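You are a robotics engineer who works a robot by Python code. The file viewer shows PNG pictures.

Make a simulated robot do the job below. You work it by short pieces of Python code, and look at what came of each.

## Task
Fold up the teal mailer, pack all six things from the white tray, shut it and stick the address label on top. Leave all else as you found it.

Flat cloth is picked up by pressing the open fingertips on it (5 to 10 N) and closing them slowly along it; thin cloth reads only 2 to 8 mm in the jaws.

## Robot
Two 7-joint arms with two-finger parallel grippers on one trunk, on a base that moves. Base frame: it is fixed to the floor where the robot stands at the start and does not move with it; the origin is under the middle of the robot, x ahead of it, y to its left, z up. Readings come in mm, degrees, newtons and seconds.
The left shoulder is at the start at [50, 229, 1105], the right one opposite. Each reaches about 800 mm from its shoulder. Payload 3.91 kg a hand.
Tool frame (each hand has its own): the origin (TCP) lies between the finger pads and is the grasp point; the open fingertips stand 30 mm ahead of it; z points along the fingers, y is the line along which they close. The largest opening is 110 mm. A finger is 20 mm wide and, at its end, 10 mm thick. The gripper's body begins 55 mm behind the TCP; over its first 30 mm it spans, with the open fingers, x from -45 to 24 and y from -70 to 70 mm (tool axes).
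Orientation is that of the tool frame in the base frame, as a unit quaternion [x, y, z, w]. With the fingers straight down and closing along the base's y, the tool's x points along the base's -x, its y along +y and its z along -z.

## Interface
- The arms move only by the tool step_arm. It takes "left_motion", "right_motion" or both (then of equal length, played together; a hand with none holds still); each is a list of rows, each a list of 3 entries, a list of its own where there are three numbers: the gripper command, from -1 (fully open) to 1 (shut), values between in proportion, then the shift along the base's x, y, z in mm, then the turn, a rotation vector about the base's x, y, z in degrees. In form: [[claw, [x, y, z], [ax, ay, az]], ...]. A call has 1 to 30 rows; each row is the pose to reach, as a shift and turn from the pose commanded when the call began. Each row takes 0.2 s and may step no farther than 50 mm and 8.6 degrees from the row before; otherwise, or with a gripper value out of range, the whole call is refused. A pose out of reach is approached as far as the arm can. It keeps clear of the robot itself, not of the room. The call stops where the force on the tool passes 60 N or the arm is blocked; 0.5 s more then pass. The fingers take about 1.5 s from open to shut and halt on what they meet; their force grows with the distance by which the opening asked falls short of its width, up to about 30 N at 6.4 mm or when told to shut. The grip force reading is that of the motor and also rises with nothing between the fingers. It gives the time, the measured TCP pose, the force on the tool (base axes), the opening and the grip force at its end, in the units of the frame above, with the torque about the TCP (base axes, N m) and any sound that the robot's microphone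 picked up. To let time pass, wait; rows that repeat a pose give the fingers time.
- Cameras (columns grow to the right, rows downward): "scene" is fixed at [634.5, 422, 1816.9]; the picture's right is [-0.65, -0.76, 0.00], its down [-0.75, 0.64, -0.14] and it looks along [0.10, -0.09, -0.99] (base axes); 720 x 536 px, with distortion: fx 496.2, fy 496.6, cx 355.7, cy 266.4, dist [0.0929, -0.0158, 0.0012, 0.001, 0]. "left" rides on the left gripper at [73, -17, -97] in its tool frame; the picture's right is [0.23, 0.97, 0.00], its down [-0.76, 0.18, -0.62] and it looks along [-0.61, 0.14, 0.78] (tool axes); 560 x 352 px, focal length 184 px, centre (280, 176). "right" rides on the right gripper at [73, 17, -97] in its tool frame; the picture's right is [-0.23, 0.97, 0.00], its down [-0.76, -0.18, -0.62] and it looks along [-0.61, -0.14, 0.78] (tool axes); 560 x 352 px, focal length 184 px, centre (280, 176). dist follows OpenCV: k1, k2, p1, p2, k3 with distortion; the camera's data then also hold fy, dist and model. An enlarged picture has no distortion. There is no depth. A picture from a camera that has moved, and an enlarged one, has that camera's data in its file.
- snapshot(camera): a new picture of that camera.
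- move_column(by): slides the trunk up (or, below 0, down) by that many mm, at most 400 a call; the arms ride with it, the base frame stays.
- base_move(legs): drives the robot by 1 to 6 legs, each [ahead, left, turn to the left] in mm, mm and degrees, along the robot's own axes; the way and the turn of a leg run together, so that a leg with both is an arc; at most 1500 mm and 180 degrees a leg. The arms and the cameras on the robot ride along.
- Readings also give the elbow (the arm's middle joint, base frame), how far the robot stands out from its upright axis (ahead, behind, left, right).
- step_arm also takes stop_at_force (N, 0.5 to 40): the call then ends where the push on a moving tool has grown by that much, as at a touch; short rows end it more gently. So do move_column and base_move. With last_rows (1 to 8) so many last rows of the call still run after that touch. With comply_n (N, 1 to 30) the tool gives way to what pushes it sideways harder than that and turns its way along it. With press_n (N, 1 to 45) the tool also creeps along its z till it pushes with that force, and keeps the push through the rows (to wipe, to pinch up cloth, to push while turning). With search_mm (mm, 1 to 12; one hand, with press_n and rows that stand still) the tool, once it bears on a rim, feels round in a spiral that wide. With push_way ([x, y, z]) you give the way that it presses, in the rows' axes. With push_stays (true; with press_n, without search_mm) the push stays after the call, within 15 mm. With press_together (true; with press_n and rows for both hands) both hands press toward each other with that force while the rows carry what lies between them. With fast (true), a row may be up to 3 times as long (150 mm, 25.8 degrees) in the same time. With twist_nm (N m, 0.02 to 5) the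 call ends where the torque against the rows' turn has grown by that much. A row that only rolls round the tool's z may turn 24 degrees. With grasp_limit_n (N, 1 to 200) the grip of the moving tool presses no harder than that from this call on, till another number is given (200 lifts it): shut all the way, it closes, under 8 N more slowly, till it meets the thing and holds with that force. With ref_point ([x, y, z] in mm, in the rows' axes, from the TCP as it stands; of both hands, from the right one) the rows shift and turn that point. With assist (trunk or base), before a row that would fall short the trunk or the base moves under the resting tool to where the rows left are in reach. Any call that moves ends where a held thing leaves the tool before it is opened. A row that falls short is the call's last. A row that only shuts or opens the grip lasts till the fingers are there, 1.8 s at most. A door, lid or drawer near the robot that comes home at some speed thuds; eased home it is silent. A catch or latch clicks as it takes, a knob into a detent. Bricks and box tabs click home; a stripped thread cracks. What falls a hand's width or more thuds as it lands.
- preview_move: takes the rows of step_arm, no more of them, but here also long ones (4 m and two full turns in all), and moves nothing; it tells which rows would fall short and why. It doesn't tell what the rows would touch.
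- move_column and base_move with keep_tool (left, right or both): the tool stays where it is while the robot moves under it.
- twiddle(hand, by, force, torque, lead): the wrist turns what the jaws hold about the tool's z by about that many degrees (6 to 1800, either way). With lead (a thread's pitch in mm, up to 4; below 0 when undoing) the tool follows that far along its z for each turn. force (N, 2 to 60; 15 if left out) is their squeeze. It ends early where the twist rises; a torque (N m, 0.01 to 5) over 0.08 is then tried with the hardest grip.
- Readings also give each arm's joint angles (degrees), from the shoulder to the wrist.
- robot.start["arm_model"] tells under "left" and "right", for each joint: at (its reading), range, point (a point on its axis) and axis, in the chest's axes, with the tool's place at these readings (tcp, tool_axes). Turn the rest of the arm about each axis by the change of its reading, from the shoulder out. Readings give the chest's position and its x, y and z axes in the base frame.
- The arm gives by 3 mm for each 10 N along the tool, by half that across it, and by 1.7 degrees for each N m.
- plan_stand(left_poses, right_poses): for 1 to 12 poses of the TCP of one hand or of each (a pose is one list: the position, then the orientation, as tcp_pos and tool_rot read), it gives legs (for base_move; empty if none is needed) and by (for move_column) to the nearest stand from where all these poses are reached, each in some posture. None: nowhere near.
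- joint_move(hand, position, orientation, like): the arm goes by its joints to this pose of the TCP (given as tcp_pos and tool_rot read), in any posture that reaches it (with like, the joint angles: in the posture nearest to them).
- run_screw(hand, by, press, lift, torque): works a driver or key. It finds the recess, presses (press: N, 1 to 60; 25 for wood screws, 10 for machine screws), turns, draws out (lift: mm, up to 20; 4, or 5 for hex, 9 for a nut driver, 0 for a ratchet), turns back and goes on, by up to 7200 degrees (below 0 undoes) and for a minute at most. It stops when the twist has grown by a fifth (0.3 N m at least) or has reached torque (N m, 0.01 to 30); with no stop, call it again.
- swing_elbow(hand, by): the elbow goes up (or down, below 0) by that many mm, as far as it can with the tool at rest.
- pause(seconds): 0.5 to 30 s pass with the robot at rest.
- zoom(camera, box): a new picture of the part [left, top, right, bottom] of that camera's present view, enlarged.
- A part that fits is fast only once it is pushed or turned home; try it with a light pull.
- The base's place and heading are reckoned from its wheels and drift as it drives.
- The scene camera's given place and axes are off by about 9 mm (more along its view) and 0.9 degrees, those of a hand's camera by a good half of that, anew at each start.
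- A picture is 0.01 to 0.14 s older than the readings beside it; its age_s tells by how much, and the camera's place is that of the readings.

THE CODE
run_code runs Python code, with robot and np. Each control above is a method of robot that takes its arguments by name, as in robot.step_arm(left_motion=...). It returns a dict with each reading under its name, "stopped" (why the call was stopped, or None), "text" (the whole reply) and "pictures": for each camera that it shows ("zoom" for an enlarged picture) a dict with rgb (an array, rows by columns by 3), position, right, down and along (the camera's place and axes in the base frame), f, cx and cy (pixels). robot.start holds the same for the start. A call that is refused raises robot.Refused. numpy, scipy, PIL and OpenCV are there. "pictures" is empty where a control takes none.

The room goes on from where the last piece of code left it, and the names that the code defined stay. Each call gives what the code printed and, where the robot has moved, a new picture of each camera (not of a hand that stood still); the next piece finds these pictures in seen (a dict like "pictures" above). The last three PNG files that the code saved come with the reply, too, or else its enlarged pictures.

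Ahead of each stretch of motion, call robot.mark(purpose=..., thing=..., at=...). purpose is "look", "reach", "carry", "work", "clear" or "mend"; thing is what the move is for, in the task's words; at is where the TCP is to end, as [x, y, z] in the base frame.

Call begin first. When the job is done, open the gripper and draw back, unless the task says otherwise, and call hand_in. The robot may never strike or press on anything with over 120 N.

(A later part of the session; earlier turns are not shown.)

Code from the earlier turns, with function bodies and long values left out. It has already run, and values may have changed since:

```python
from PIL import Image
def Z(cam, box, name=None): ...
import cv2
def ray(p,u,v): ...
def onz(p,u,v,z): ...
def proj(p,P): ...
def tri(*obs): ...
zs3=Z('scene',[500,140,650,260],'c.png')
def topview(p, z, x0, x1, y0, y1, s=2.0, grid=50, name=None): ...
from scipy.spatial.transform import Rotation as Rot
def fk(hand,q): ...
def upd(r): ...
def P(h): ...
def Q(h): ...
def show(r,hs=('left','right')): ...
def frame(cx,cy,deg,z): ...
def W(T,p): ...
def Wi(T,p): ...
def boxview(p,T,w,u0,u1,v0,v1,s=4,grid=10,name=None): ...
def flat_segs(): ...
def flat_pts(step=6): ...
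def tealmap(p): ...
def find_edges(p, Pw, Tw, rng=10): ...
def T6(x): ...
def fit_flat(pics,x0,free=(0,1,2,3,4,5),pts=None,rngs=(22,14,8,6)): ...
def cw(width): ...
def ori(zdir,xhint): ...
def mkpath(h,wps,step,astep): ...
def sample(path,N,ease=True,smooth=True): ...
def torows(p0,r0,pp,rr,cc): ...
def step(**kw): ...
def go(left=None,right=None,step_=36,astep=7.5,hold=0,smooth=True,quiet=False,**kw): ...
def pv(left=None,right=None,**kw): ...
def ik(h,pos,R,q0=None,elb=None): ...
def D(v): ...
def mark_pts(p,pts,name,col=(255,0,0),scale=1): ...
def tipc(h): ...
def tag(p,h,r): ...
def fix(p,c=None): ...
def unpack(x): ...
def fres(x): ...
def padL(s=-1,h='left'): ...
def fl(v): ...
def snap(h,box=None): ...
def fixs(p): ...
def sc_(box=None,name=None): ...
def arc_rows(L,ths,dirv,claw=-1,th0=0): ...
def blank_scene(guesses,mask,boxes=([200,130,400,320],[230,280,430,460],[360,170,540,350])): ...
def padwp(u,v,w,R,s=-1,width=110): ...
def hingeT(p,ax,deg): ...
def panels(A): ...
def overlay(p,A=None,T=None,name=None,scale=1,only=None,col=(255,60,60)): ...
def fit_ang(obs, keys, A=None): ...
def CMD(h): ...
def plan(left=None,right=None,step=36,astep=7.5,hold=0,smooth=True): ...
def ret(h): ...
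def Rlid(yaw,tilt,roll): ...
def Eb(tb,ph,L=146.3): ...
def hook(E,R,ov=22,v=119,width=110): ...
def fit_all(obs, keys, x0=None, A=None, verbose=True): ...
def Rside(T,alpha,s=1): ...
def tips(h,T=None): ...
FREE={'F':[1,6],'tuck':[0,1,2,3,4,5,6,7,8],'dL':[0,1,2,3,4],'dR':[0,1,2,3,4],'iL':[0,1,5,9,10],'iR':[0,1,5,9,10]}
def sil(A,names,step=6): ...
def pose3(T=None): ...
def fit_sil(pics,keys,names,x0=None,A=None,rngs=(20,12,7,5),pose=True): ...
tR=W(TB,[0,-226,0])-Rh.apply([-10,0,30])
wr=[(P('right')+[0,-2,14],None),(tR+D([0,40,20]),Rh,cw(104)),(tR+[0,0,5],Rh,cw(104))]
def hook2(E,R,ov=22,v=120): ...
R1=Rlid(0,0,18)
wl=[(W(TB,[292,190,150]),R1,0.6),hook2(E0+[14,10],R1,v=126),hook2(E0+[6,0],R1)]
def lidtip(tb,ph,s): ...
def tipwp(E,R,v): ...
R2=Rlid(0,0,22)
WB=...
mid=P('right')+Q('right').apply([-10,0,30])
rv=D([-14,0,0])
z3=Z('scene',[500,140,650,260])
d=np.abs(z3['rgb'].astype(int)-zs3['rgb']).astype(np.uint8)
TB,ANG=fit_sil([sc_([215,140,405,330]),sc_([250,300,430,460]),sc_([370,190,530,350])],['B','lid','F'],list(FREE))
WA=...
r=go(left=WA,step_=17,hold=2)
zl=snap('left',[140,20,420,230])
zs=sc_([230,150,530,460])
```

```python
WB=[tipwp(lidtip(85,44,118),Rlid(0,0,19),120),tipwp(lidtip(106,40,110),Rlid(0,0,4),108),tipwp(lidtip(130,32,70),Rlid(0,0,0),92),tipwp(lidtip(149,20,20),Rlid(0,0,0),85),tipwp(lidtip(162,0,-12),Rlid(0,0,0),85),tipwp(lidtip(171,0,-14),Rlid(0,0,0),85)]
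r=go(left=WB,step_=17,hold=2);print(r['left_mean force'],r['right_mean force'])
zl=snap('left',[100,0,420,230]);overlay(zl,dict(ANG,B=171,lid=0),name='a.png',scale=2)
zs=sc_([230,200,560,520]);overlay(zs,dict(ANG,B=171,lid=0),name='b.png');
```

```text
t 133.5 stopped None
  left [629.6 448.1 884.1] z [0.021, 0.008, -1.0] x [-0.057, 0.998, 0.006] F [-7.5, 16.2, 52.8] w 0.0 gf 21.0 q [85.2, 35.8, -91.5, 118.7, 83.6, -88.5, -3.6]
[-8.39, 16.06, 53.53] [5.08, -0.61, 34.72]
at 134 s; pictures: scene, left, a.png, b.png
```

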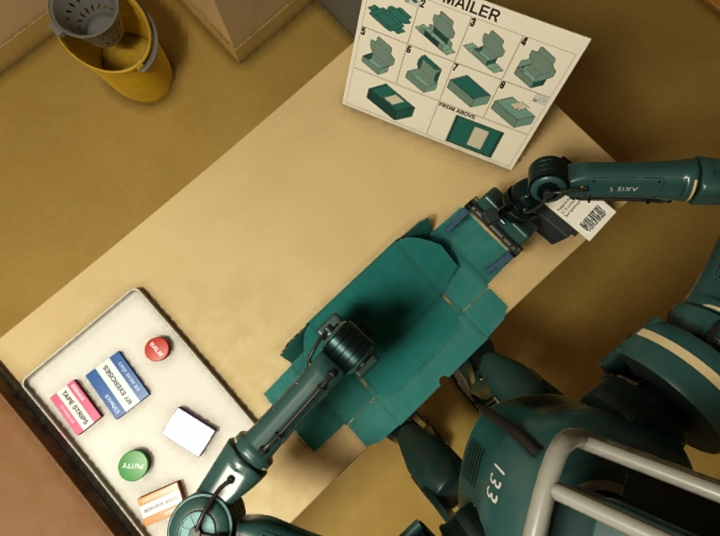

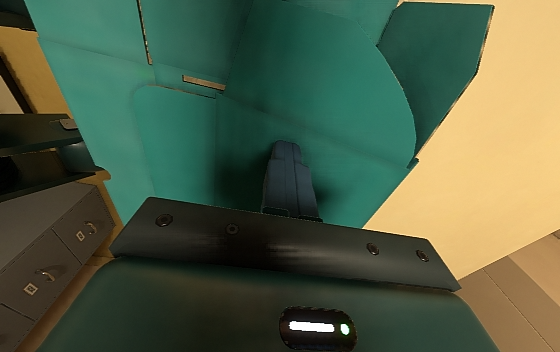

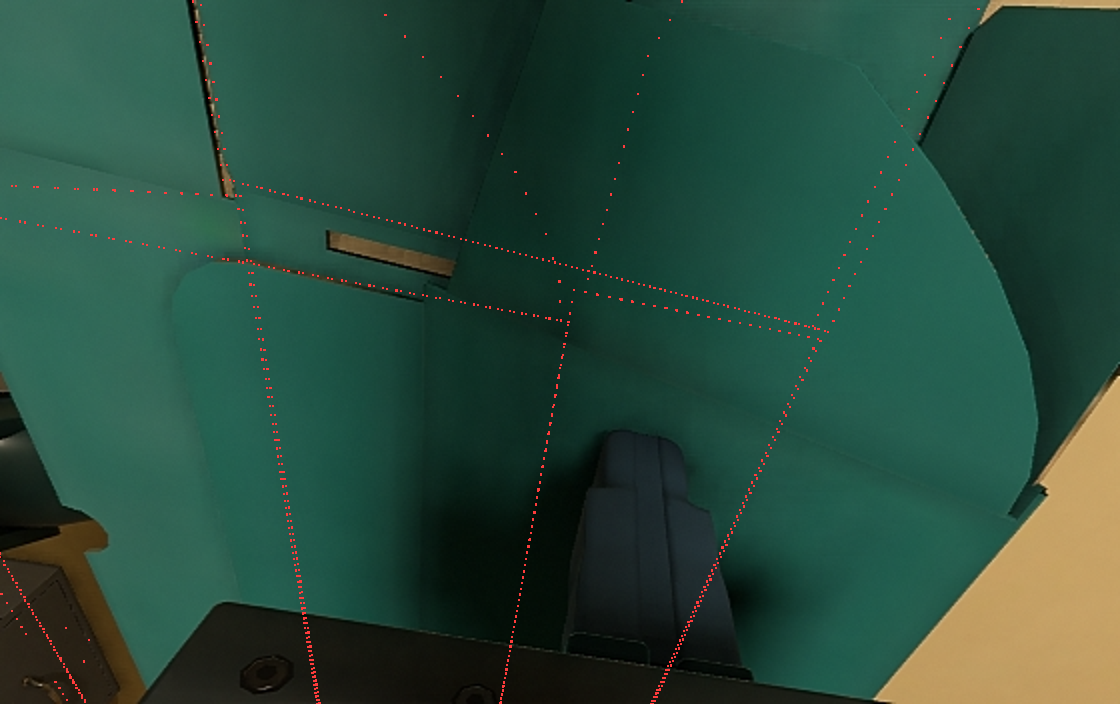

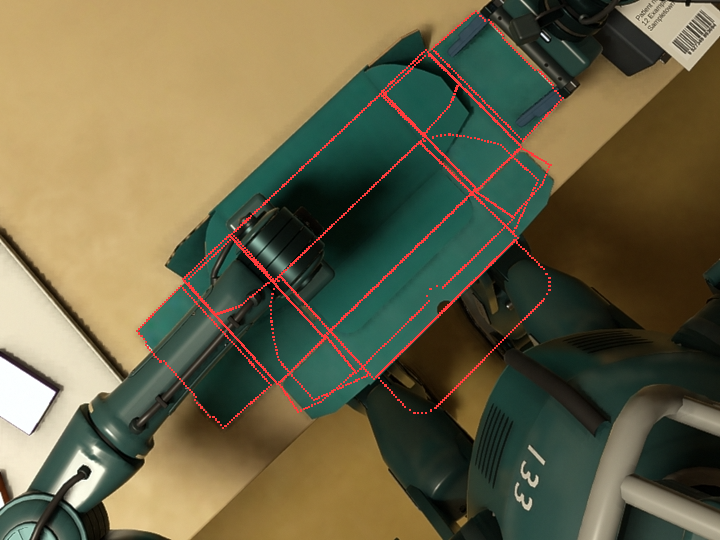

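```python
A,=[fit_ang([(zl,'lid',2,213,141.5),(zl,'B',2,522,245),(zl,'eBL',3,None,None)][:2]+[(zl,'dL',2,430,33),(zl,'F',6,31,252),(zs,'eBR',3,424,31),(zs,'dR',1,472,113),(zs,'eFL',3,307,416),(zs,'eBL',3,167,266)],['B','lid','F'],dict(ANG,B=52,lid=148,F=5,tuck=-21))][0:1]
overlay(zl,A,name='a.png',scale=2);overlay(zs,A,name='b.png');
```

```text
{'B': 66.3, 'lid': 136.8, 'F': 1.7} res [-1.3 -0.9 -2.5 -2.7  0.5 -2.6 -1.2 -1.8 -5.  -1.8 -5.2 -1.5  4.2  2.7
 -1.4  1. ]
at 134 s; pictures: a.png, b.png
```

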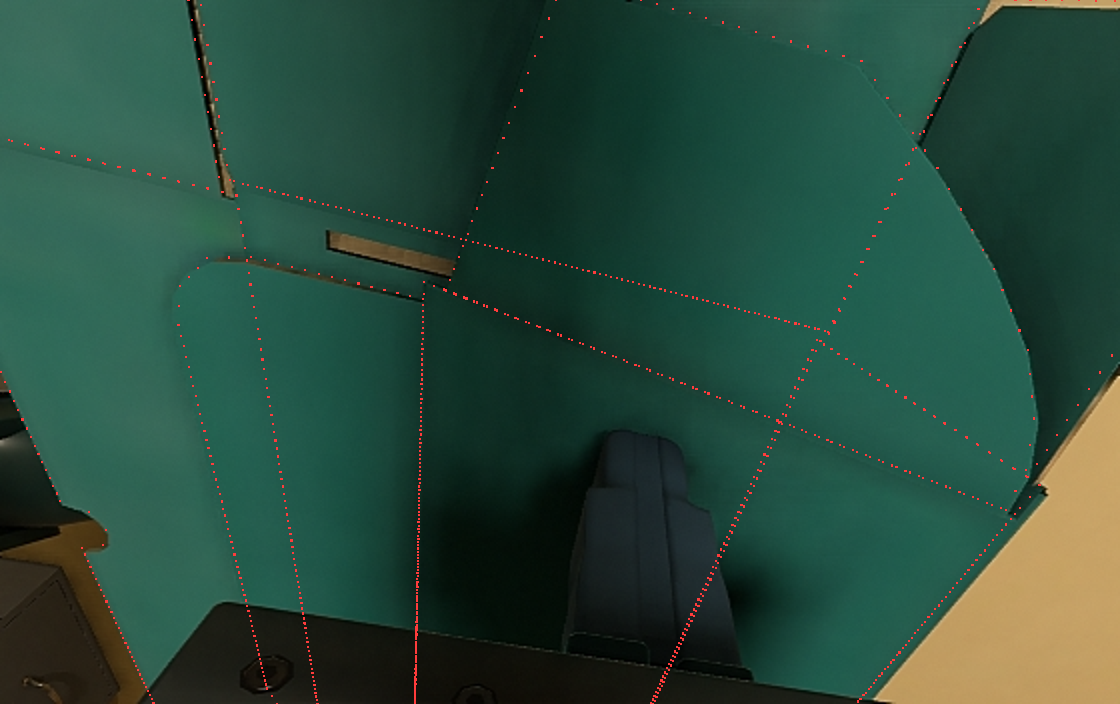

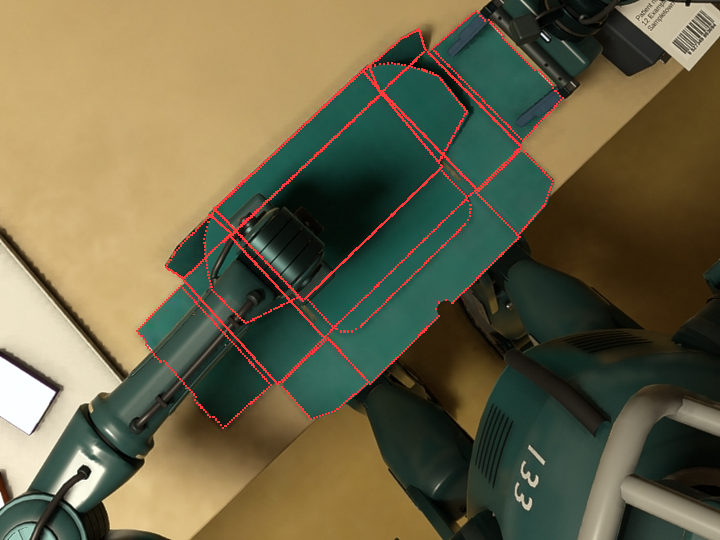

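```python
wp=[tipwp((16,45),Rlid(0,0,0),87),tipwp((16,62),Rlid(0,0,0),92),tipwp((23,94),Rlid(0,0,2),104),tipwp((43,126),Rlid(0,0,10),117),tipwp((79,149),Rlid(0,0,22),122),tipwp((123,156),Rlid(0,4,25),124),tipwp((160,150),Rlid(0,10,25),126)]
robot.mark(purpose='mend',thing='teal mailer: let the lid up',at=fl(wp[-1][0]))
r=go(left=wp,step_=17,hold=2);print(r['left_mean force'],r['right_mean force'])
zl=snap('left',[100,0,420,230]);overlay(zl,dict(ANG,B=28,lid=75,F=40),name='a.png',scale=2)
zs=sc_([230,150,530,460]);overlay(zs,dict(ANG,B=28,lid=75,F=40),name='b.png');
```

```text
t 138.5 stopped None
  left [772.3 508.1 990.8] z [-0.149, -0.43, -0.891] x [-0.127, 0.901, -0.414] F [-0.7, 0.0, 0.5] w 0.0 gf 20.5 q [86.9, 39.8, -75.3, 80.0, 110.7, -92.0, -42.0]
[0.2, -0.19, 0.06] [-0.04, -1.17, 35.82]
at 139 s; pictures: scene, left, a.png, b.png
```

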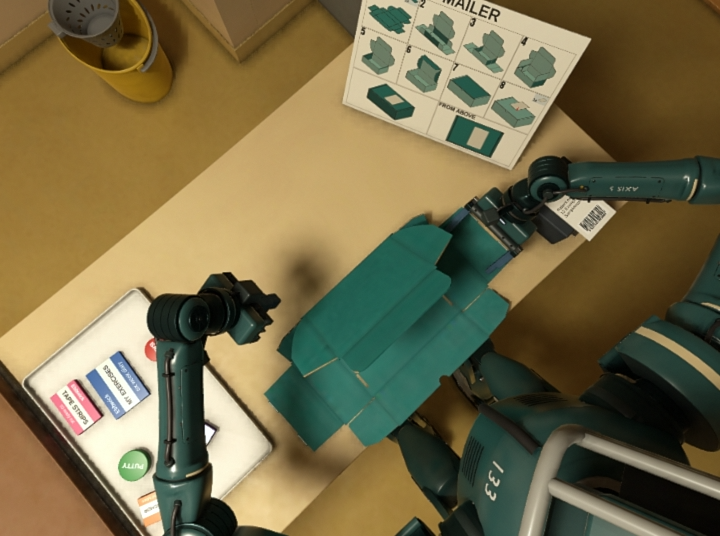

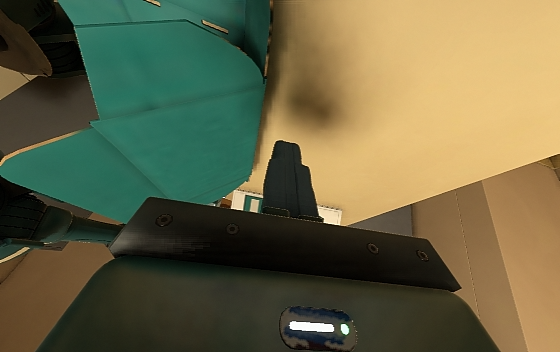

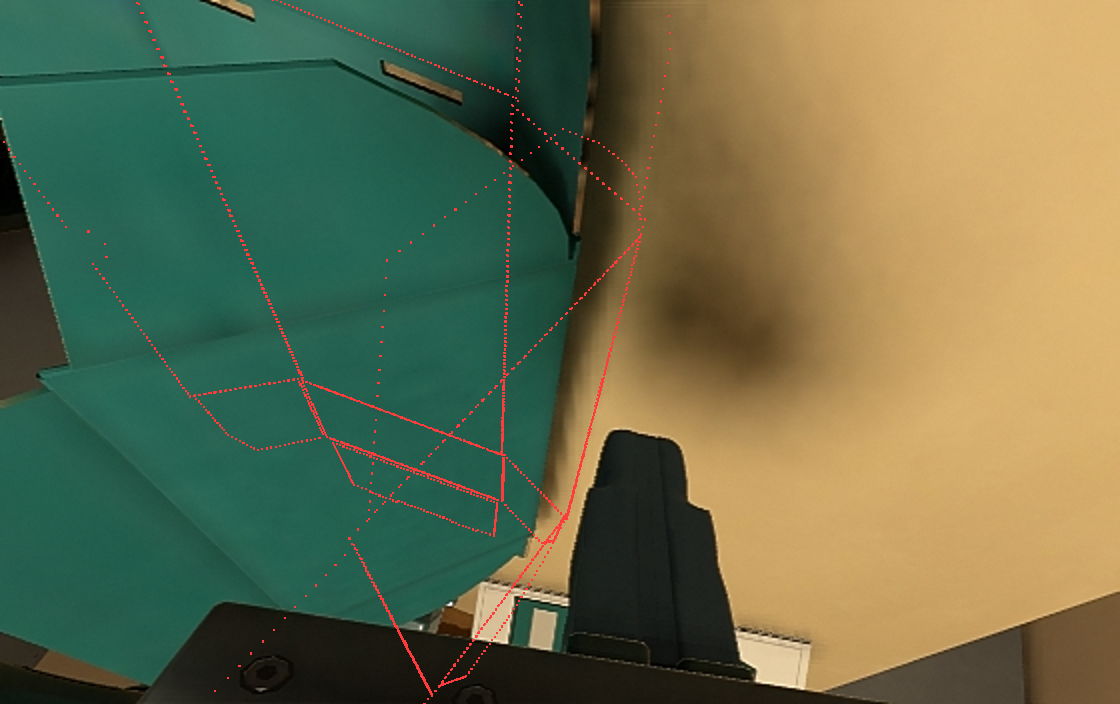

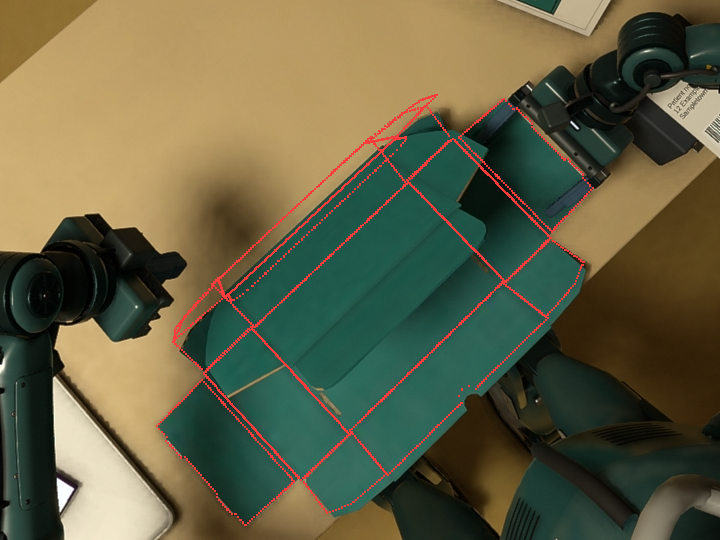

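```python
ANG=fit_ang([(zl,'lid',2,19,188),(zl,'B',2,290,119),(zl,'dL',2,167,31),(zl,'dL',0,35,183),(zs,'eBR',3,436,113),(zs,'dR',1,489,150),(zs,'eFL',3,333,516),(zs,'eBL',3,181,349),(zs,'F',6,466,409),(zs,'tuck',4,482,245),(zs,'tuck',5,335,387)],['B','lid','F','tuck'],dict(ANG,B=50,lid=85,F=5,tuck=0))
overlay(zl,name='a.png',scale=2);overlay(zs,name='b.png');
```

```text
{'B': 51.9, 'lid': 80.2, 'F': -3.1, 'tuck': -6.0} res [ 1.4 -0.3 -3.6 -1.1 -1.5 -3.   1.9  0.9  1.5 -1.6 -0.6 -0.3  2.4 -0.8
 -1.   3.5 -0.6  1.5 -4.2  3.7  6.2 -6.8]
at 139 s; pictures: a.png, b.png
```

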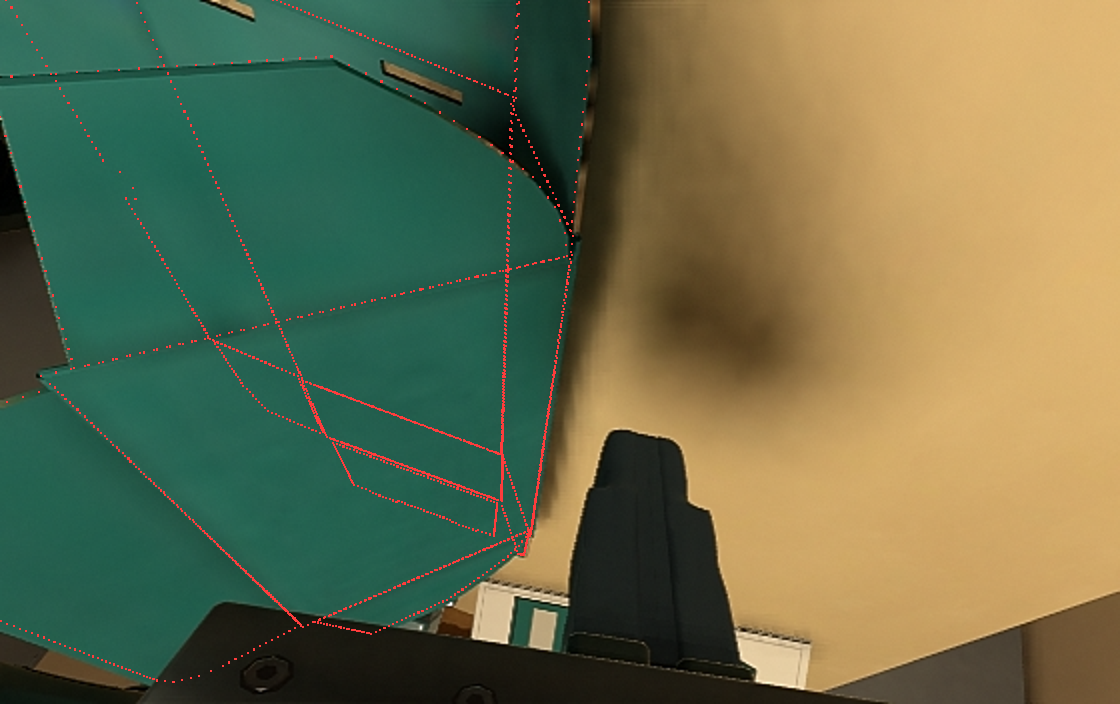

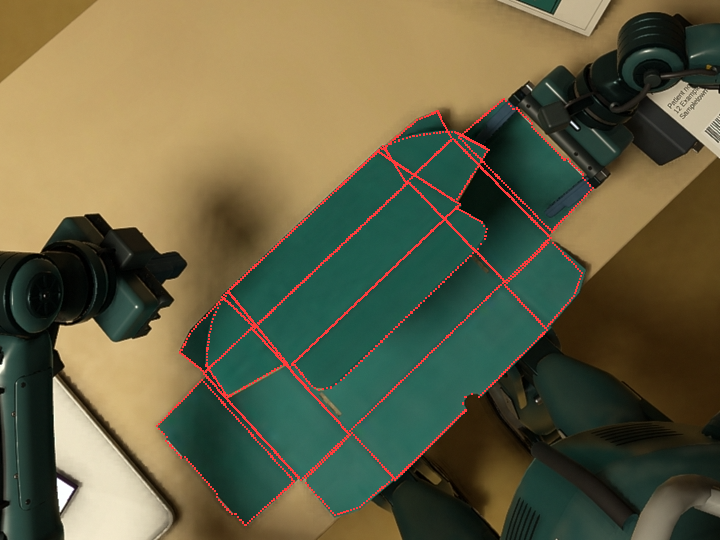

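```python
def bw(t,r): 
    a=np.radians(t);return np.array([79.1+r*np.cos(a)+1.5*np.sin(a),-1+r*np.sin(a)-1.5*np.cos(a)])
Rt=Rlid(0,9,0);vf=-15
def apex(t,ov=18): return (W(TB,[bw(t,73.6)[0],vf,bw(t,73.6)[1]])-Rt.apply([0,-10,30-ov]),Rt,1)
a0=apex(52)
wp=[(a0[0]+D([26,70,55]),Rlid(0,10,10),1),(a0[0]+D([10,8,12]),Rt,1),(a0[0]+D([4,0,0]),Rt,1)]
WC=[apex(t) for t in(52,64,76)]+[tipwp(bw(t,57),Rlid(0,tl,0),vf) for t,tl in((92,7),(110,4),(128,2),(146,0),(160,0))]
pv(left=wp+WC,step=30)
robot.mark(purpose='mend',thing='teal mailer: back wall',at=fl(a0[0]))
r=step(right_motion=[[cw(104),[0,0,0],[0,0,0]]]*2,press_n=42,push_way=[0,0,-1],push_stays=True)
go(left=wp,step_=26)
robot.mark(purpose='work',thing='teal mailer: fold the back wall over',at=fl(WC[-1][0]))
r=go(left=WC,step_=11,hold=2,stop_at_force=25);print(r.get('left_mean force'),r.get('right_mean force'))
zl=snap('left',[100,0,420,230]);overlay(zl,dict(ANG,B=160,lid=25,F=0),name='a.png',scale=2)
zs=sc_([230,200,560,520]);overlay(zs,dict(ANG,B=160,lid=25,F=0),name='b.png');
```

```text
13 rows: every row is in reach
t 141.5 stopped None
  left [747.9 352.8 889.2] z [-0.161, -0.01, -0.987] x [-0.05, 0.999, -0.002] F [0.1, -0.2, 0.0] w 0.0 gf 21.6 q [86.8, 9.7, -91.3, 71.4, 96.0, -91.2, -25.3]
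t 147.1 stopped stopped in row 14 (left hand): the force on the tool changed by as much as was asked; the commanded pose now lies on the row's line, as far along as the tool got
  left [652.3 349.1 889.1] z [0.017, 0.003, -1.0] x [-0.062, 0.998, 0.002] F [5.1, 1.6, 4.1] w 0.0 gf 20.9 q [89.1, 16.6, -93.7, 103.5, 87.4, -86.5, 0.8]
None None
at 147 s; pictures: scene, left, a.png, b.png
```

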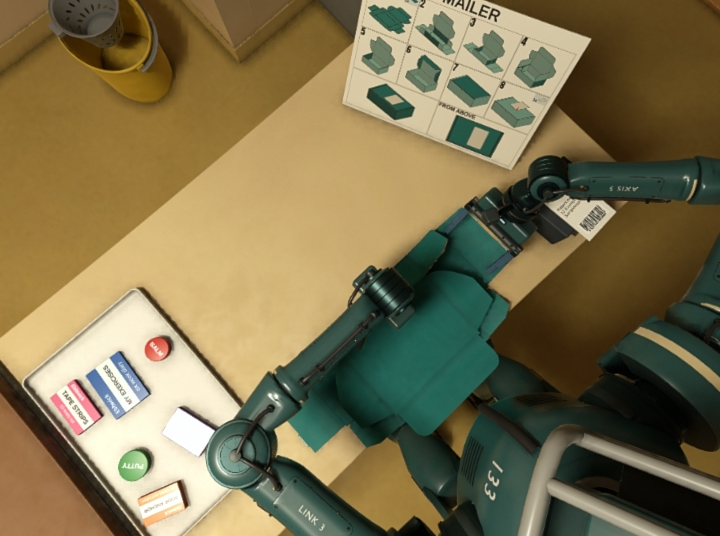

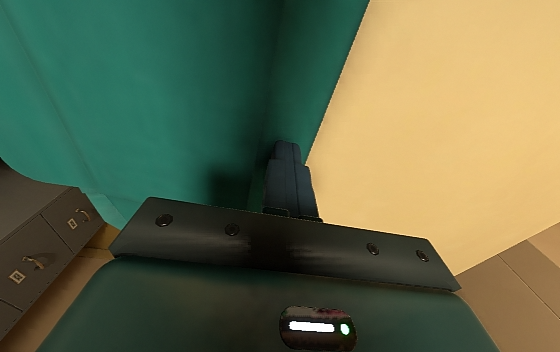

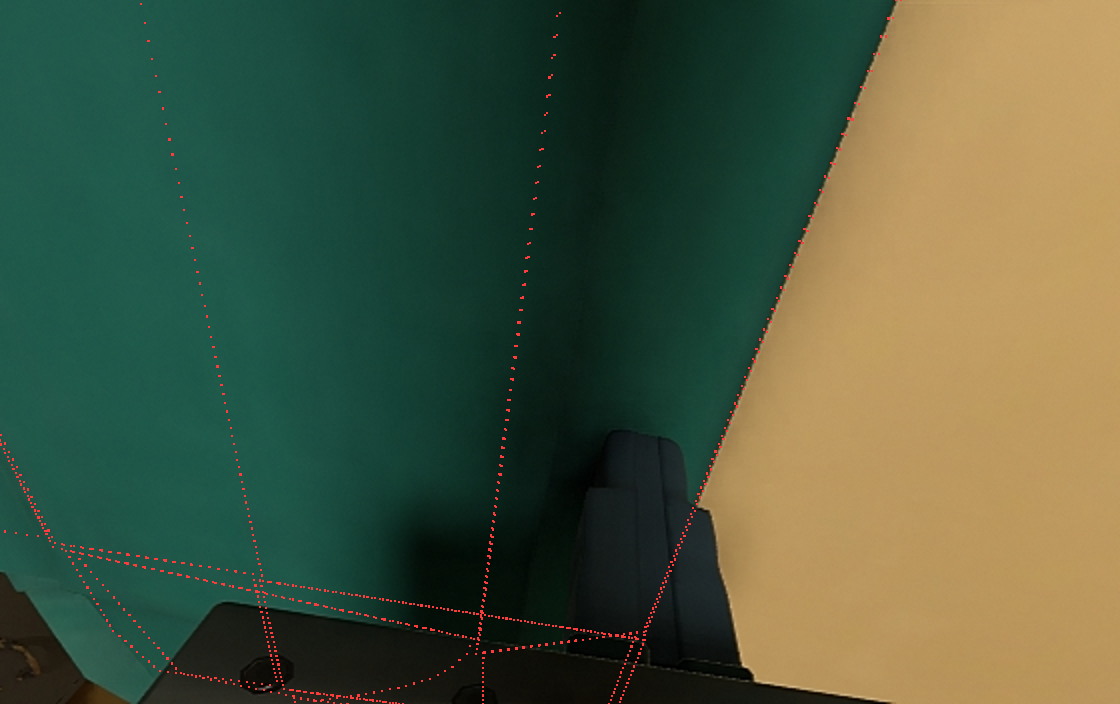

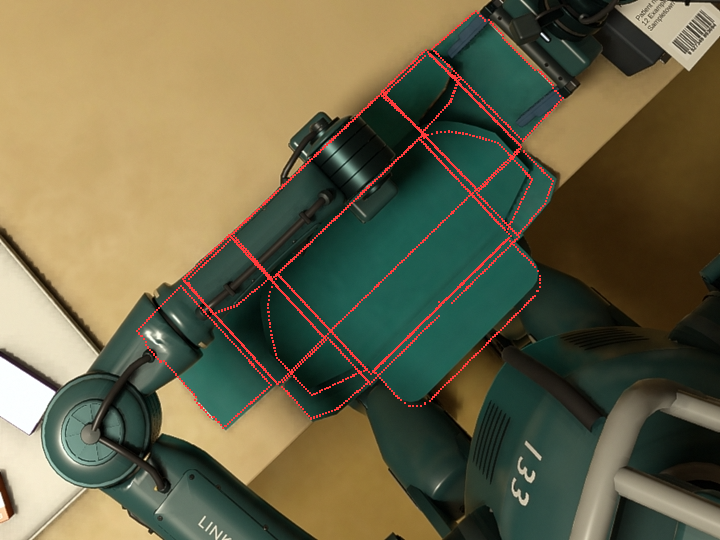

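```python
zs=sc_([300,220,520,460]);Image.fromarray(zs['rgb']).save('a.png')
zr=snap('right',[0,0,420,200]);Image.fromarray(zr['rgb']).resize((1120,704),Image.BICUBIC).save('b.png')
overlay(zr,dict(ANG,B=135,lid=50,F=0),name='c.png',scale=2)
print(Wi(TB,P('left')+Q('left').apply([0,-10,30])))
```

```text
[ 36.97 -13.9   36.63]
at 147 s; pictures: a.png, b.png, c.png
```

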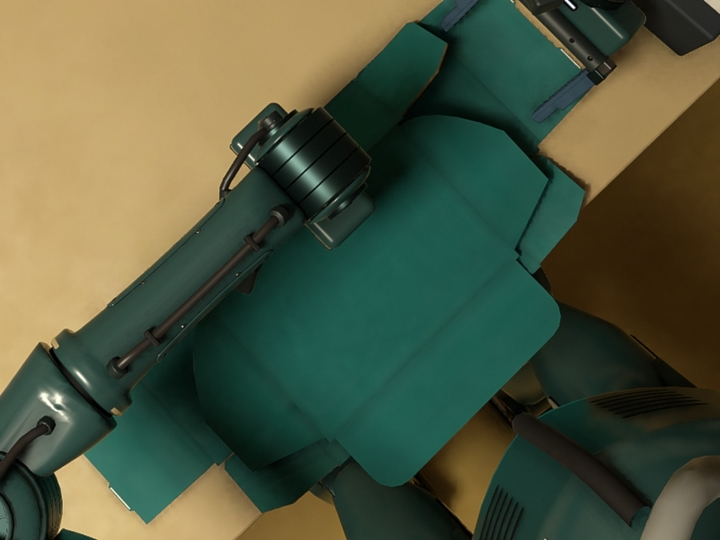

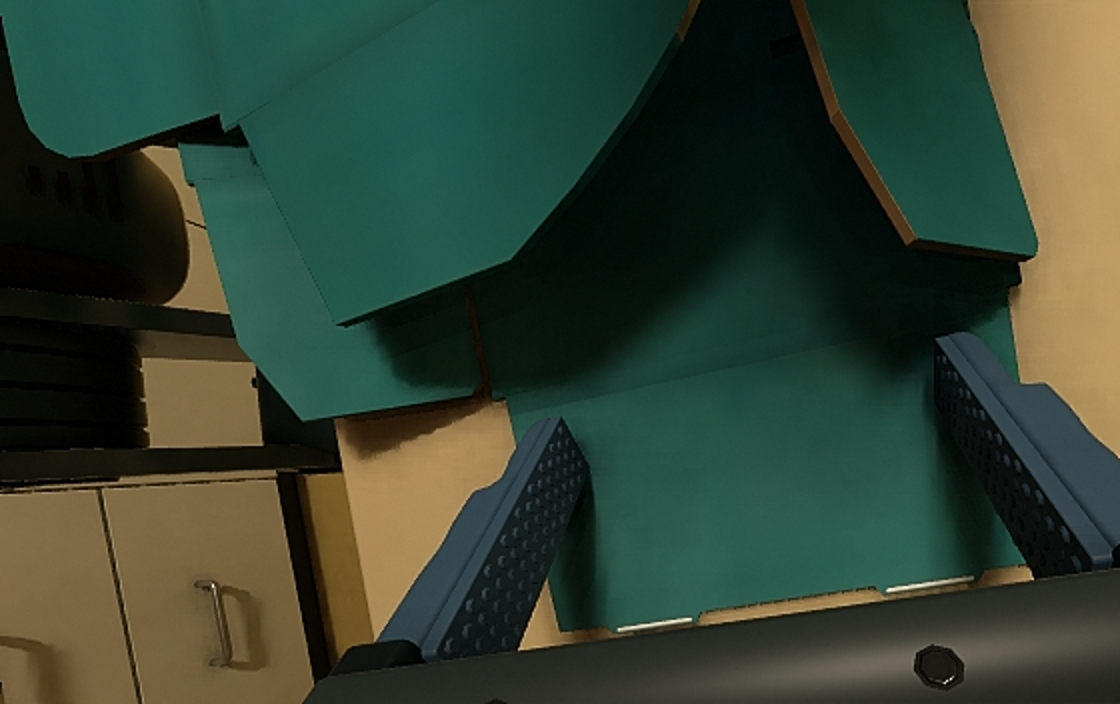

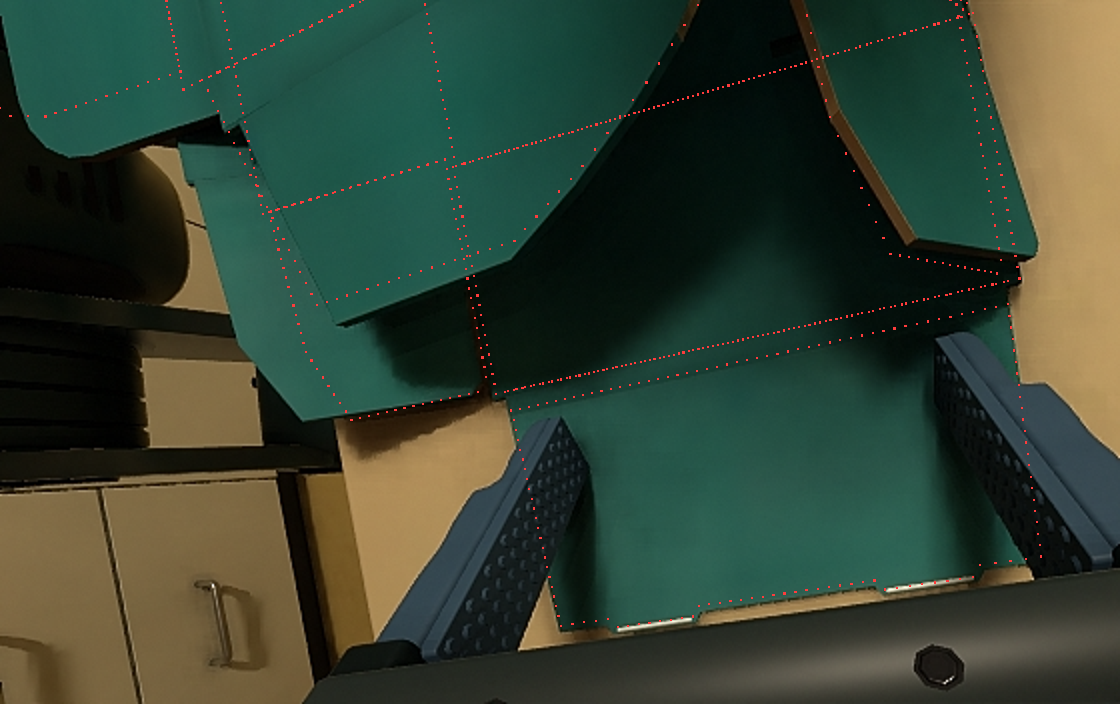

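```python
ANG=fit_ang([(zr,'eFR',3,151,210),(zr,'eFR',4,120,174),(zr,'F',1,92,91),(zr,'dR',1,171,162),(zr,'dR',2,257,129),(zr,'lid',1,111,63),(zr,'eBR',3,455,122),(zr,'eBR',4,416,59),(zs,'tuck',4,555,333),(zs,'tuck',5,406,483),(zs,'lid',2,333,440)],['B','lid','F','tuck','dR','eBR'],dict(ANG,B=135,lid=45,F=30,tuck=0))
overlay(zr,name='c.png',scale=2);
```

```text
{'B': 141.2, 'lid': 46.0, 'F': 18.1, 'tuck': -32.1, 'dR': -0.2, 'eBR': -8.3} res [ 2.6 -2.9  2.1 -6.4  1.9 -4.4 -0.7 -1.9  0.9  1.1  0.5 -0.9 -1.6 -2.4
 -2.3 -1.3 -0.2  0.5  3.2 -4.5 -2.9  1.7]
at 147 s; pictures: c.png
```

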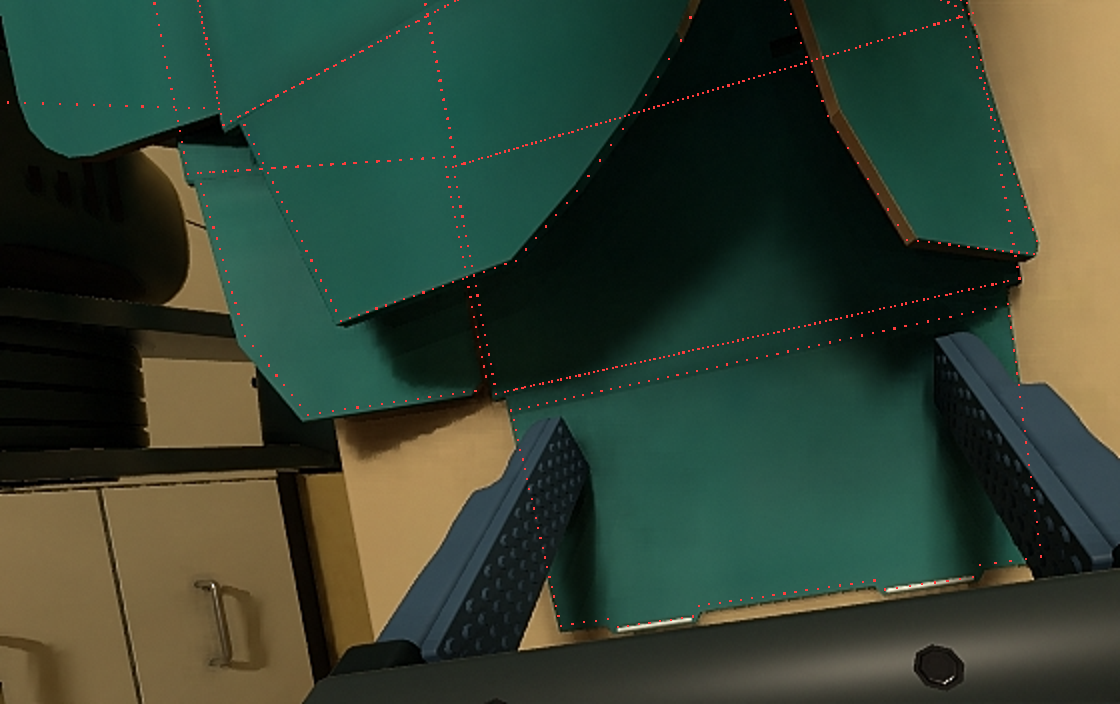

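```python
for s in (1,3,6):
    r=upd(robot.pause(seconds=s));F=np.array(r['left_mean force']);p=Wi(TB,P('left')+Q('left').apply([0,-10,30]));Fb=TB[:3,:3].T@F
    print(r['time'],Fb,p,'M',round(Fb[0]*(p[2]+1)+Fb[2]*(79.1-p[0])))
```

```text
148.1 [7.38 0.74 2.77] [ 36.19 -14.16  36.52] M 396
151.1 [7.59 0.66 2.85] [ 35.99 -14.15  36.52] M 407
157.1 [6.89 1.09 3.03] [ 34.72 -13.88  37.75] M 401
at 157 s; pictures: scene
```

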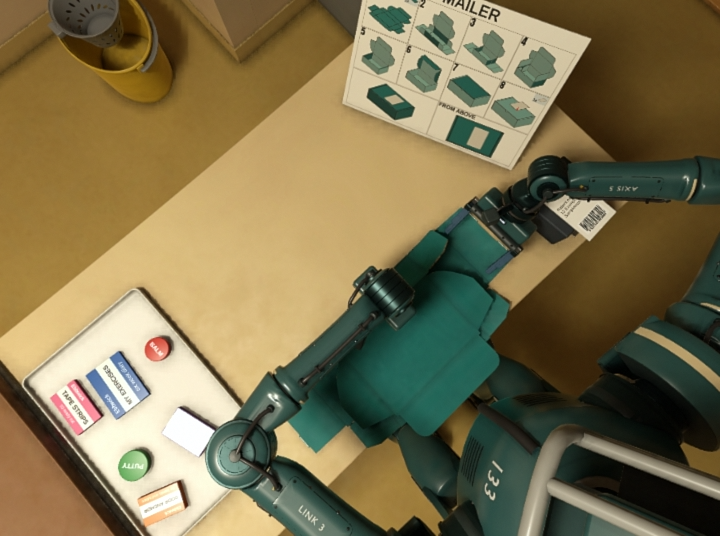

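```python
wp=[tipwp(bw(t,rr),Rlid(0,tl,0),v) for t,rr,tl,v in((120,56,2,-15),(100,56,5,-15),(80,58,9,-12),(60,66,12,0))]
robot.mark(purpose='clear',thing='teal mailer: back wall',at=fl(wp[-1][0]))
r=go(left=wp,step_=13,hold=2);print(r.get('left_mean force'))
zr=snap('right',[100,0,520,200]);overlay(zr,dict(ANG,B=88,lid=60,F=20,tuck=-6,eBR=0),name='c.png',scale=2)
zs=sc_([260,180,540,460]);overlay(zs,dict(ANG,B=88,lid=60,F=20,tuck=-6,eBR=0),name='b.png');
```

```text
t 159.6 stopped None
  left [733.2 367.8 903.7] z [-0.218, -0.018, -0.976] x [-0.048, 0.999, -0.008] F [-0.2, 1.2, -0.1] w 0.0 gf 20.8 q [87.2, 12.9, -89.1, 74.9, 99.0, -94.7, -24.7]
[0.34, 0.09, 0.34]
at 160 s; pictures: scene, left, c.png, b.png
```

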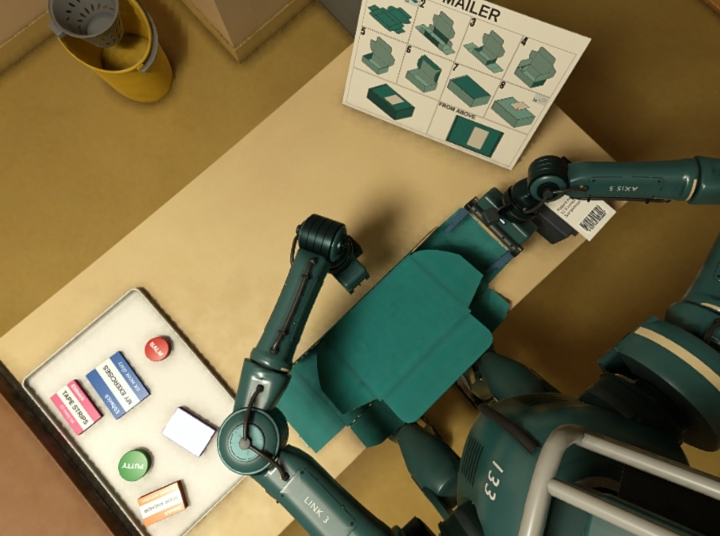

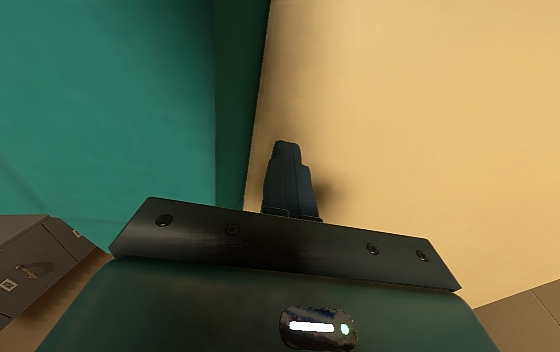

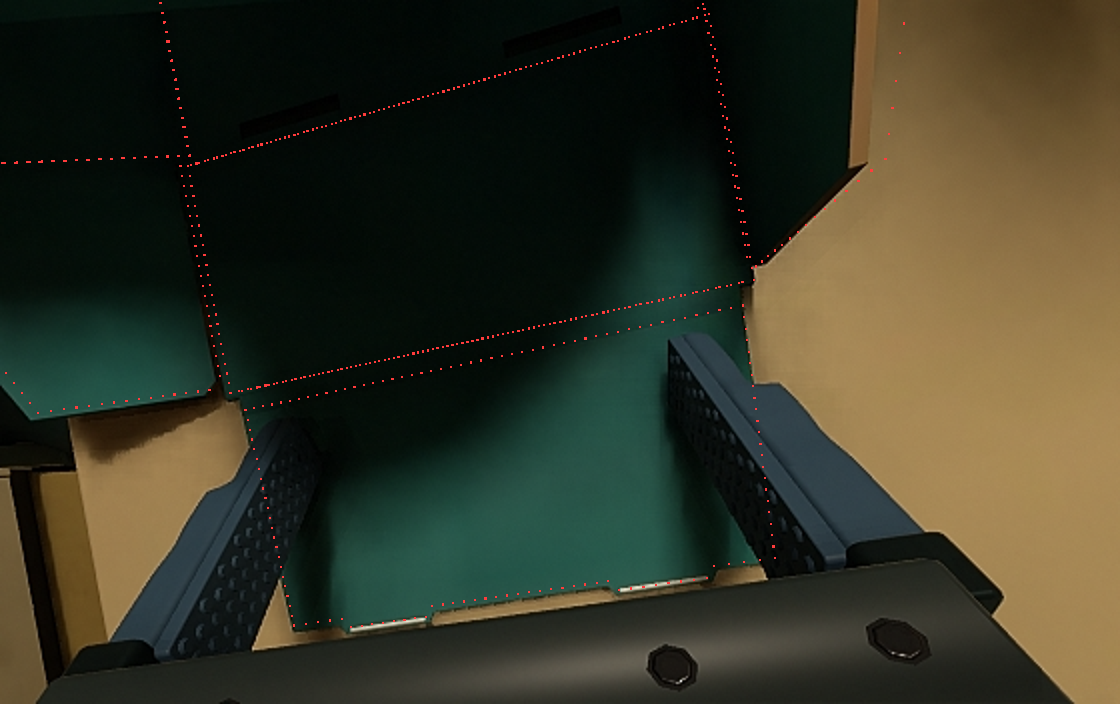

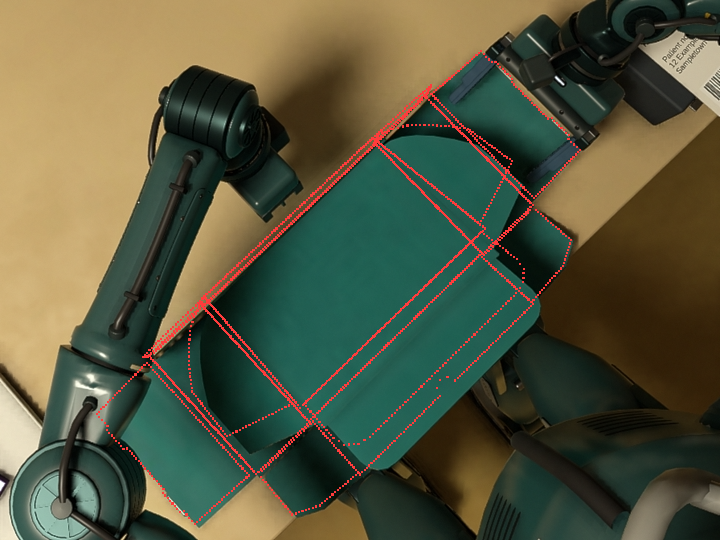

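```python
ANG=fit_ang([(zr,'eBR',3,424,84),(zr,'eFR',3,16,209),(zs,'dR',1,508,179),(zs,'dR',2,460,141),(zs,'lid',1,495,251),(zs,'lid',2,321,428),(zs,'dL',1,250,452),(zs,'tuck',4,537,324),(zs,'tuck',5,388,469),(zs,'B',1,377,143),(zs,'B',2,205,302)],['B','lid','F','tuck'],dict(ANG,B=92,lid=75,F=18,tuck=-6,eBR=0,dR=0))
overlay(zs,name='b.png')
def boxpts(lo,hi,st=5):
    ax=[np.linspace(l,h,max(2,int(np.ceil((h-l)/st))+1)) for l,h in zip(lo,hi)]
    G=np.stack(np.meshgrid(*ax,indexing='ij'),-1).reshape(-1,3)
    return G[np.any(np.isclose(G,lo)|np.isclose(G,hi),axis=1)]
def hand_parts(h,width):
    o={};g=width/2
    for s,n in((1,'f+'),(-1,'f-')):
        a=np.vstack([boxpts([-10,g,8],[10,g+10,30],3),boxpts([-10,g,-45],[10,g+15,8],4)]);a[:,1]*=s;o[n]=a
    b=boxpts([-14,g-2,-58],[14,g+19,-43]);o['carriage']=np.vstack([b,b*[1,-1,1]])
    o['body']=np.vstack([boxpts([-45,-70,-85],[24,70,-55],7),boxpts([-52,-62,-130],[30,62,-85],9)])
    t=np.linspace(0,2*np.pi,24,endpoint=False);o['wrist']=np.array([[46*np.cos(a),46*np.sin(a),z] for a in t for z in np.arange(-235,-129,10)])
    cy=-17 if h=='left' else 17;o['cam']=np.vstack([boxpts([54,cy-21,-122],[96,cy+21,-80],7),boxpts([24,cy-10,-130],[60,cy+10,-105],7)])
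    return o
from matplotlib.path import Path as MPath
```

```text
{'B': 93.4, 'lid': 72.4, 'F': 21.8, 'tuck': -3.3} res [  1.6  -0.5   0.8  -3.3  11.6   4.7  14.7   2.6  -0.4   1.1  -2.5  -4.4
  -4.7  -3.   -9.5  -0.    4.2 -11.4   7.2  -5.8  -2.2   6.4]
Traceback (most recent call last):
  File "code74", line 17, in <module>
    from matplotlib.path import Path as MPath
ModuleNotFoundError: No module named 'matplotlib'
at 160 s; pictures: b.png
```

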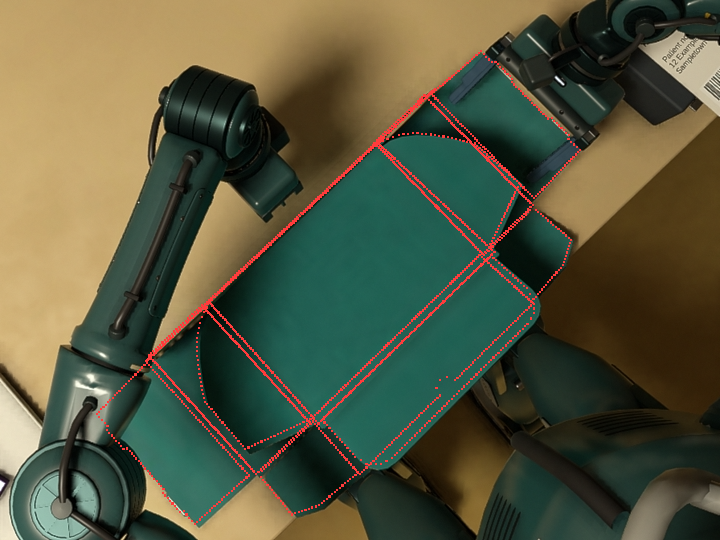

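```python
from scipy.spatial import cKDTree
def _flatcloud():
    o={}
    for n,pts in panels({k:0 for k in ANG}).items():
        lo=pts.min(0);hi=pts.max(0);G=np.array([[a,b] for a in np.arange(lo[0],hi[0]+.1,2.5) for b in np.arange(lo[1],hi[1]+.1,2.5)])
        c=pts[:,:2].astype(np.float32).reshape(-1,1,2);G=G[[cv2.pointPolygonTest(c,(float(a),float(b)),False)>=0 for a,b in G]]
        E=np.vstack([a+(b-a)*np.linspace(0,1,max(2,int(np.linalg.norm(b-a)/1.5)))[:,None] for a,b in zip(pts[:,:2],np.roll(pts[:,:2],-1,0))])
        G=np.vstack([G,E]);M=np.linalg.pinv(np.c_[pts[:,:2],np.ones(len(pts))]);o[n]=np.c_[G,np.ones(len(G))]@M
    return o
FC=_flatcloud()
def cloud(A): return {n:FC[n]@p for n,p in panels(A).items()}
OBST={'dispenser':([495,-135,820],[640,15,900]),'tray':([570,668,820],[990,960,848]),'things':([600,700,820],[930,930,872]),'chest':([200,170,900],[398,530,1300])}
def clear(h,pos,R,width,A=None,thr=12,T=None):
    T=TB if T is None else T;C=cloud(A or ANG);out=[];trees={n:cKDTree(c) for n,c in C.items()}
    for part,pts in hand_parts(h,width).items():
        Wp=R.apply(pts)+pos;B=Wi(T,Wp)
        for n,tr in trees.items():
            d=tr.query(B,distance_upper_bound=thr)[0].min()
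            if d<thr: out.append(f'{part}-{n}:{d:.0f}')
        if B[:,2].min()+2<thr: out.append(f'{part}-table:{B[:,2].min()+2:.0f}')
        for n,(lo,hi) in OBST.items():
            d=np.linalg.norm(np.maximum(0,np.maximum(np.array(lo)-Wp,Wp-np.array(hi))),axis=1).min()
            if d<thr: out.append(f'{part}-{n}:{d:.0f}')
    return ' '.join(out)
def Rfork(dirdeg,tilt):
    # fingers point to -v, 'tilt' below level; tool -y is the front finger, at dirdeg in the u-w plane
    a=np.radians(dirdeg);y=-np.array([np.cos(a),0,np.sin(a)]);z=np.array([0,-1.,0]);R=Rot.from_matrix(np.stack([np.cross(y,z),y,z],1))
    return Rot.from_matrix(TB[:3,:3])*Rot.from_rotvec([np.radians(tilt),0,0])*R
print(Rfork(166,25).as_matrix())
WD=84
def forkpose(dirdeg,tilt,B,vt=116):
    R=Rfork(dirdeg,tilt);return (W(TB,[B[0],vt,B[1]])-R.apply([0,WD/2+5,30]),R,cw(WD))
for dd,B,A in((182,(90,52),dict(B=93,lid=72)),(176,(88,52),dict(B=93,lid=72)),(150,(89,52),dict(B=90,lid=48)),(125,(90,52),dict(B=90,lid=22)),(100,(91,52),dict(B=90,lid=-2)),(88,(91,52),dict(B=90,lid=-14))):
    p,R,_=forkpose(dd,25,B);print(dd,Wi(TB,p),clear('left',p,R,WD,dict(ANG,**A),thr=16))
```

```text
[[-0.26  0.96  0.05]
 [ 0.4   0.15 -0.91]
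 [-0.88 -0.22 -0.42]]
182 [ 43.03 143.88  63.19] f+-B:10 f+-lid:14 f+-eBL:10 f+-dL:15 f--dL:3 carriage-eBL:14 carriage-dL:2 body-eBL:15 body-dL:11 cam-iL:9 cam-table:11 cam-tray:11
176 [ 41.11 141.8   67.65] f+-B:7 f+-lid:13 f+-eBL:7 f+-dL:14 f--dL:1 carriage-eBL:13 carriage-dL:1 body-eBL:15 body-dL:11 cam-iL:14 cam-tray:14
150 [ 48.3  133.26  85.98] f+-B:2 f+-lid:14 f+-eBL:2 f+-dL:16 f--lid:13 f--dL:1 carriage-eBL:13 carriage-dL:1 body-eBL:16 body-dL:1
125 [ 63.04 126.92  99.57] f+-B:1 f+-eBL:1 f--lid:4 f--dL:0 carriage-eBL:12 carriage-dL:1 body-eBL:13 body-dL:1
100 [ 82.84 123.63 106.63] f+-B:2 f+-eBL:2 f--lid:1 f--dL:1 carriage-eBL:10 carriage-dL:1 body-eBL:14 body-dL:1
88 [ 92.64 123.34 107.25] f+-B:3 f+-lid:15 f+-eBL:3 f+-dL:15 f--lid:1 f--dL:1 carriage-eBL:12 carriage-dL:1 body-eBL:16 body-dL:1
at 160 s; pictures: none, as the robot has not moved
```

```python
def Rfork(dirdeg,tilt):
    a=np.radians(dirdeg);y=np.array([np.cos(a),0,np.sin(a)]);z=np.array([0,-1.,0]);R=Rot.from_matrix(np.stack([np.cross(y,z),y,z],1))
    return Rot.from_matrix(TB[:3,:3])*Rot.from_rotvec([np.radians(tilt),0,0])*R
WD=80
def forkpose(dirdeg,tilt,B,vt=116):
    R=Rfork(dirdeg,tilt);return (W(TB,[B[0],vt,B[1]])-R.apply([0,-WD/2-5,30]),R,cw(WD))
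FK=[(176,14,(91,56),dict(B=93,lid=72)),(171,13,(87,56),dict(B=93,lid=72)),(150,10,(90,56),dict(B=90,lid=44)),(125,7,(91,56),dict(B=90,lid=18)),(102,5,(91,56),dict(B=90,lid=-3)),(92,5,(91,56),dict(B=90,lid=-13))]
for dd,tl,B,A in FK:
    p,R,_=forkpose(dd,tl,B);print(dd,Wi(TB,p),clear('left',p,R,WD,dict(ANG,**A),thr=16))
pre=forkpose(176,16,(93,58),vt=206)
def Rv(yaw,tx=0,ty=0): return Rot.from_matrix(TB[:3,:3])*Rot.from_rotvec([np.radians(tx),0,0])*Rot.from_rotvec([0,np.radians(ty),0])*ori([0,0,-1],[np.cos(np.radians(yaw)),np.sin(np.radians(yaw)),0])
wp=[(W(TB,[150,90,150]),Rv(120,0,8),1),(W(TB,[130,200,190]),Rv(180,-15),.6),(W(TB,[75,245,150]),Rv(240,-48),0),pre]
pv(left=wp,step=40,astep=8.2)
print(robot.plan_stand(left_poses=[fl(forkpose(dd,tl,B)[0])+fl(forkpose(dd,tl,B)[1].as_quat()) for dd,tl,B,A in FK])['text'])
```

```text
176 [ 46.11 144.35  66.3 ] f+-dL:3 f--B:10 f--lid:13 f--eBL:10 f--dL:15 carriage-eBL:9 carriage-dL:6 body-eBL:9
171 [ 42.55 143.65  69.61] f+-lid:11 f+-dL:1 f--B:5 f--lid:10 f--eBL:5 f--dL:12 carriage-eBL:5 carriage-dL:6 body-eBL:9
150 [ 51.03 141.64  83.37] f+-dL:9 f--B:3 f--lid:13 f--eBL:3 f--dL:15 carriage-eBL:3 carriage-dL:5 body-eBL:8 body-dL:10
125 [ 65.19 141.28  96.24] f+-lid:8 f+-dL:6 f--B:2 f--eBL:2 carriage-eBL:2 carriage-dL:3 body-eBL:7 body-dL:11
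102 [ 81.64 142.05 102.46] f+-lid:1 f+-dL:0 f--B:2 f--lid:14 f--eBL:2 carriage-eBL:1 carriage-dL:4 body-eBL:7 body-dL:15
92 [ 89.43 141.97 103.42] f+-lid:0 f+-dL:0 f--B:3 f--lid:13 f--eBL:3 f--dL:15 carriage-eBL:1 carriage-dL:4 body-eBL:7 body-dL:15
27 rows: every row is in reach
legs: []
by: 0.0
at 160 s; pictures: scene
```

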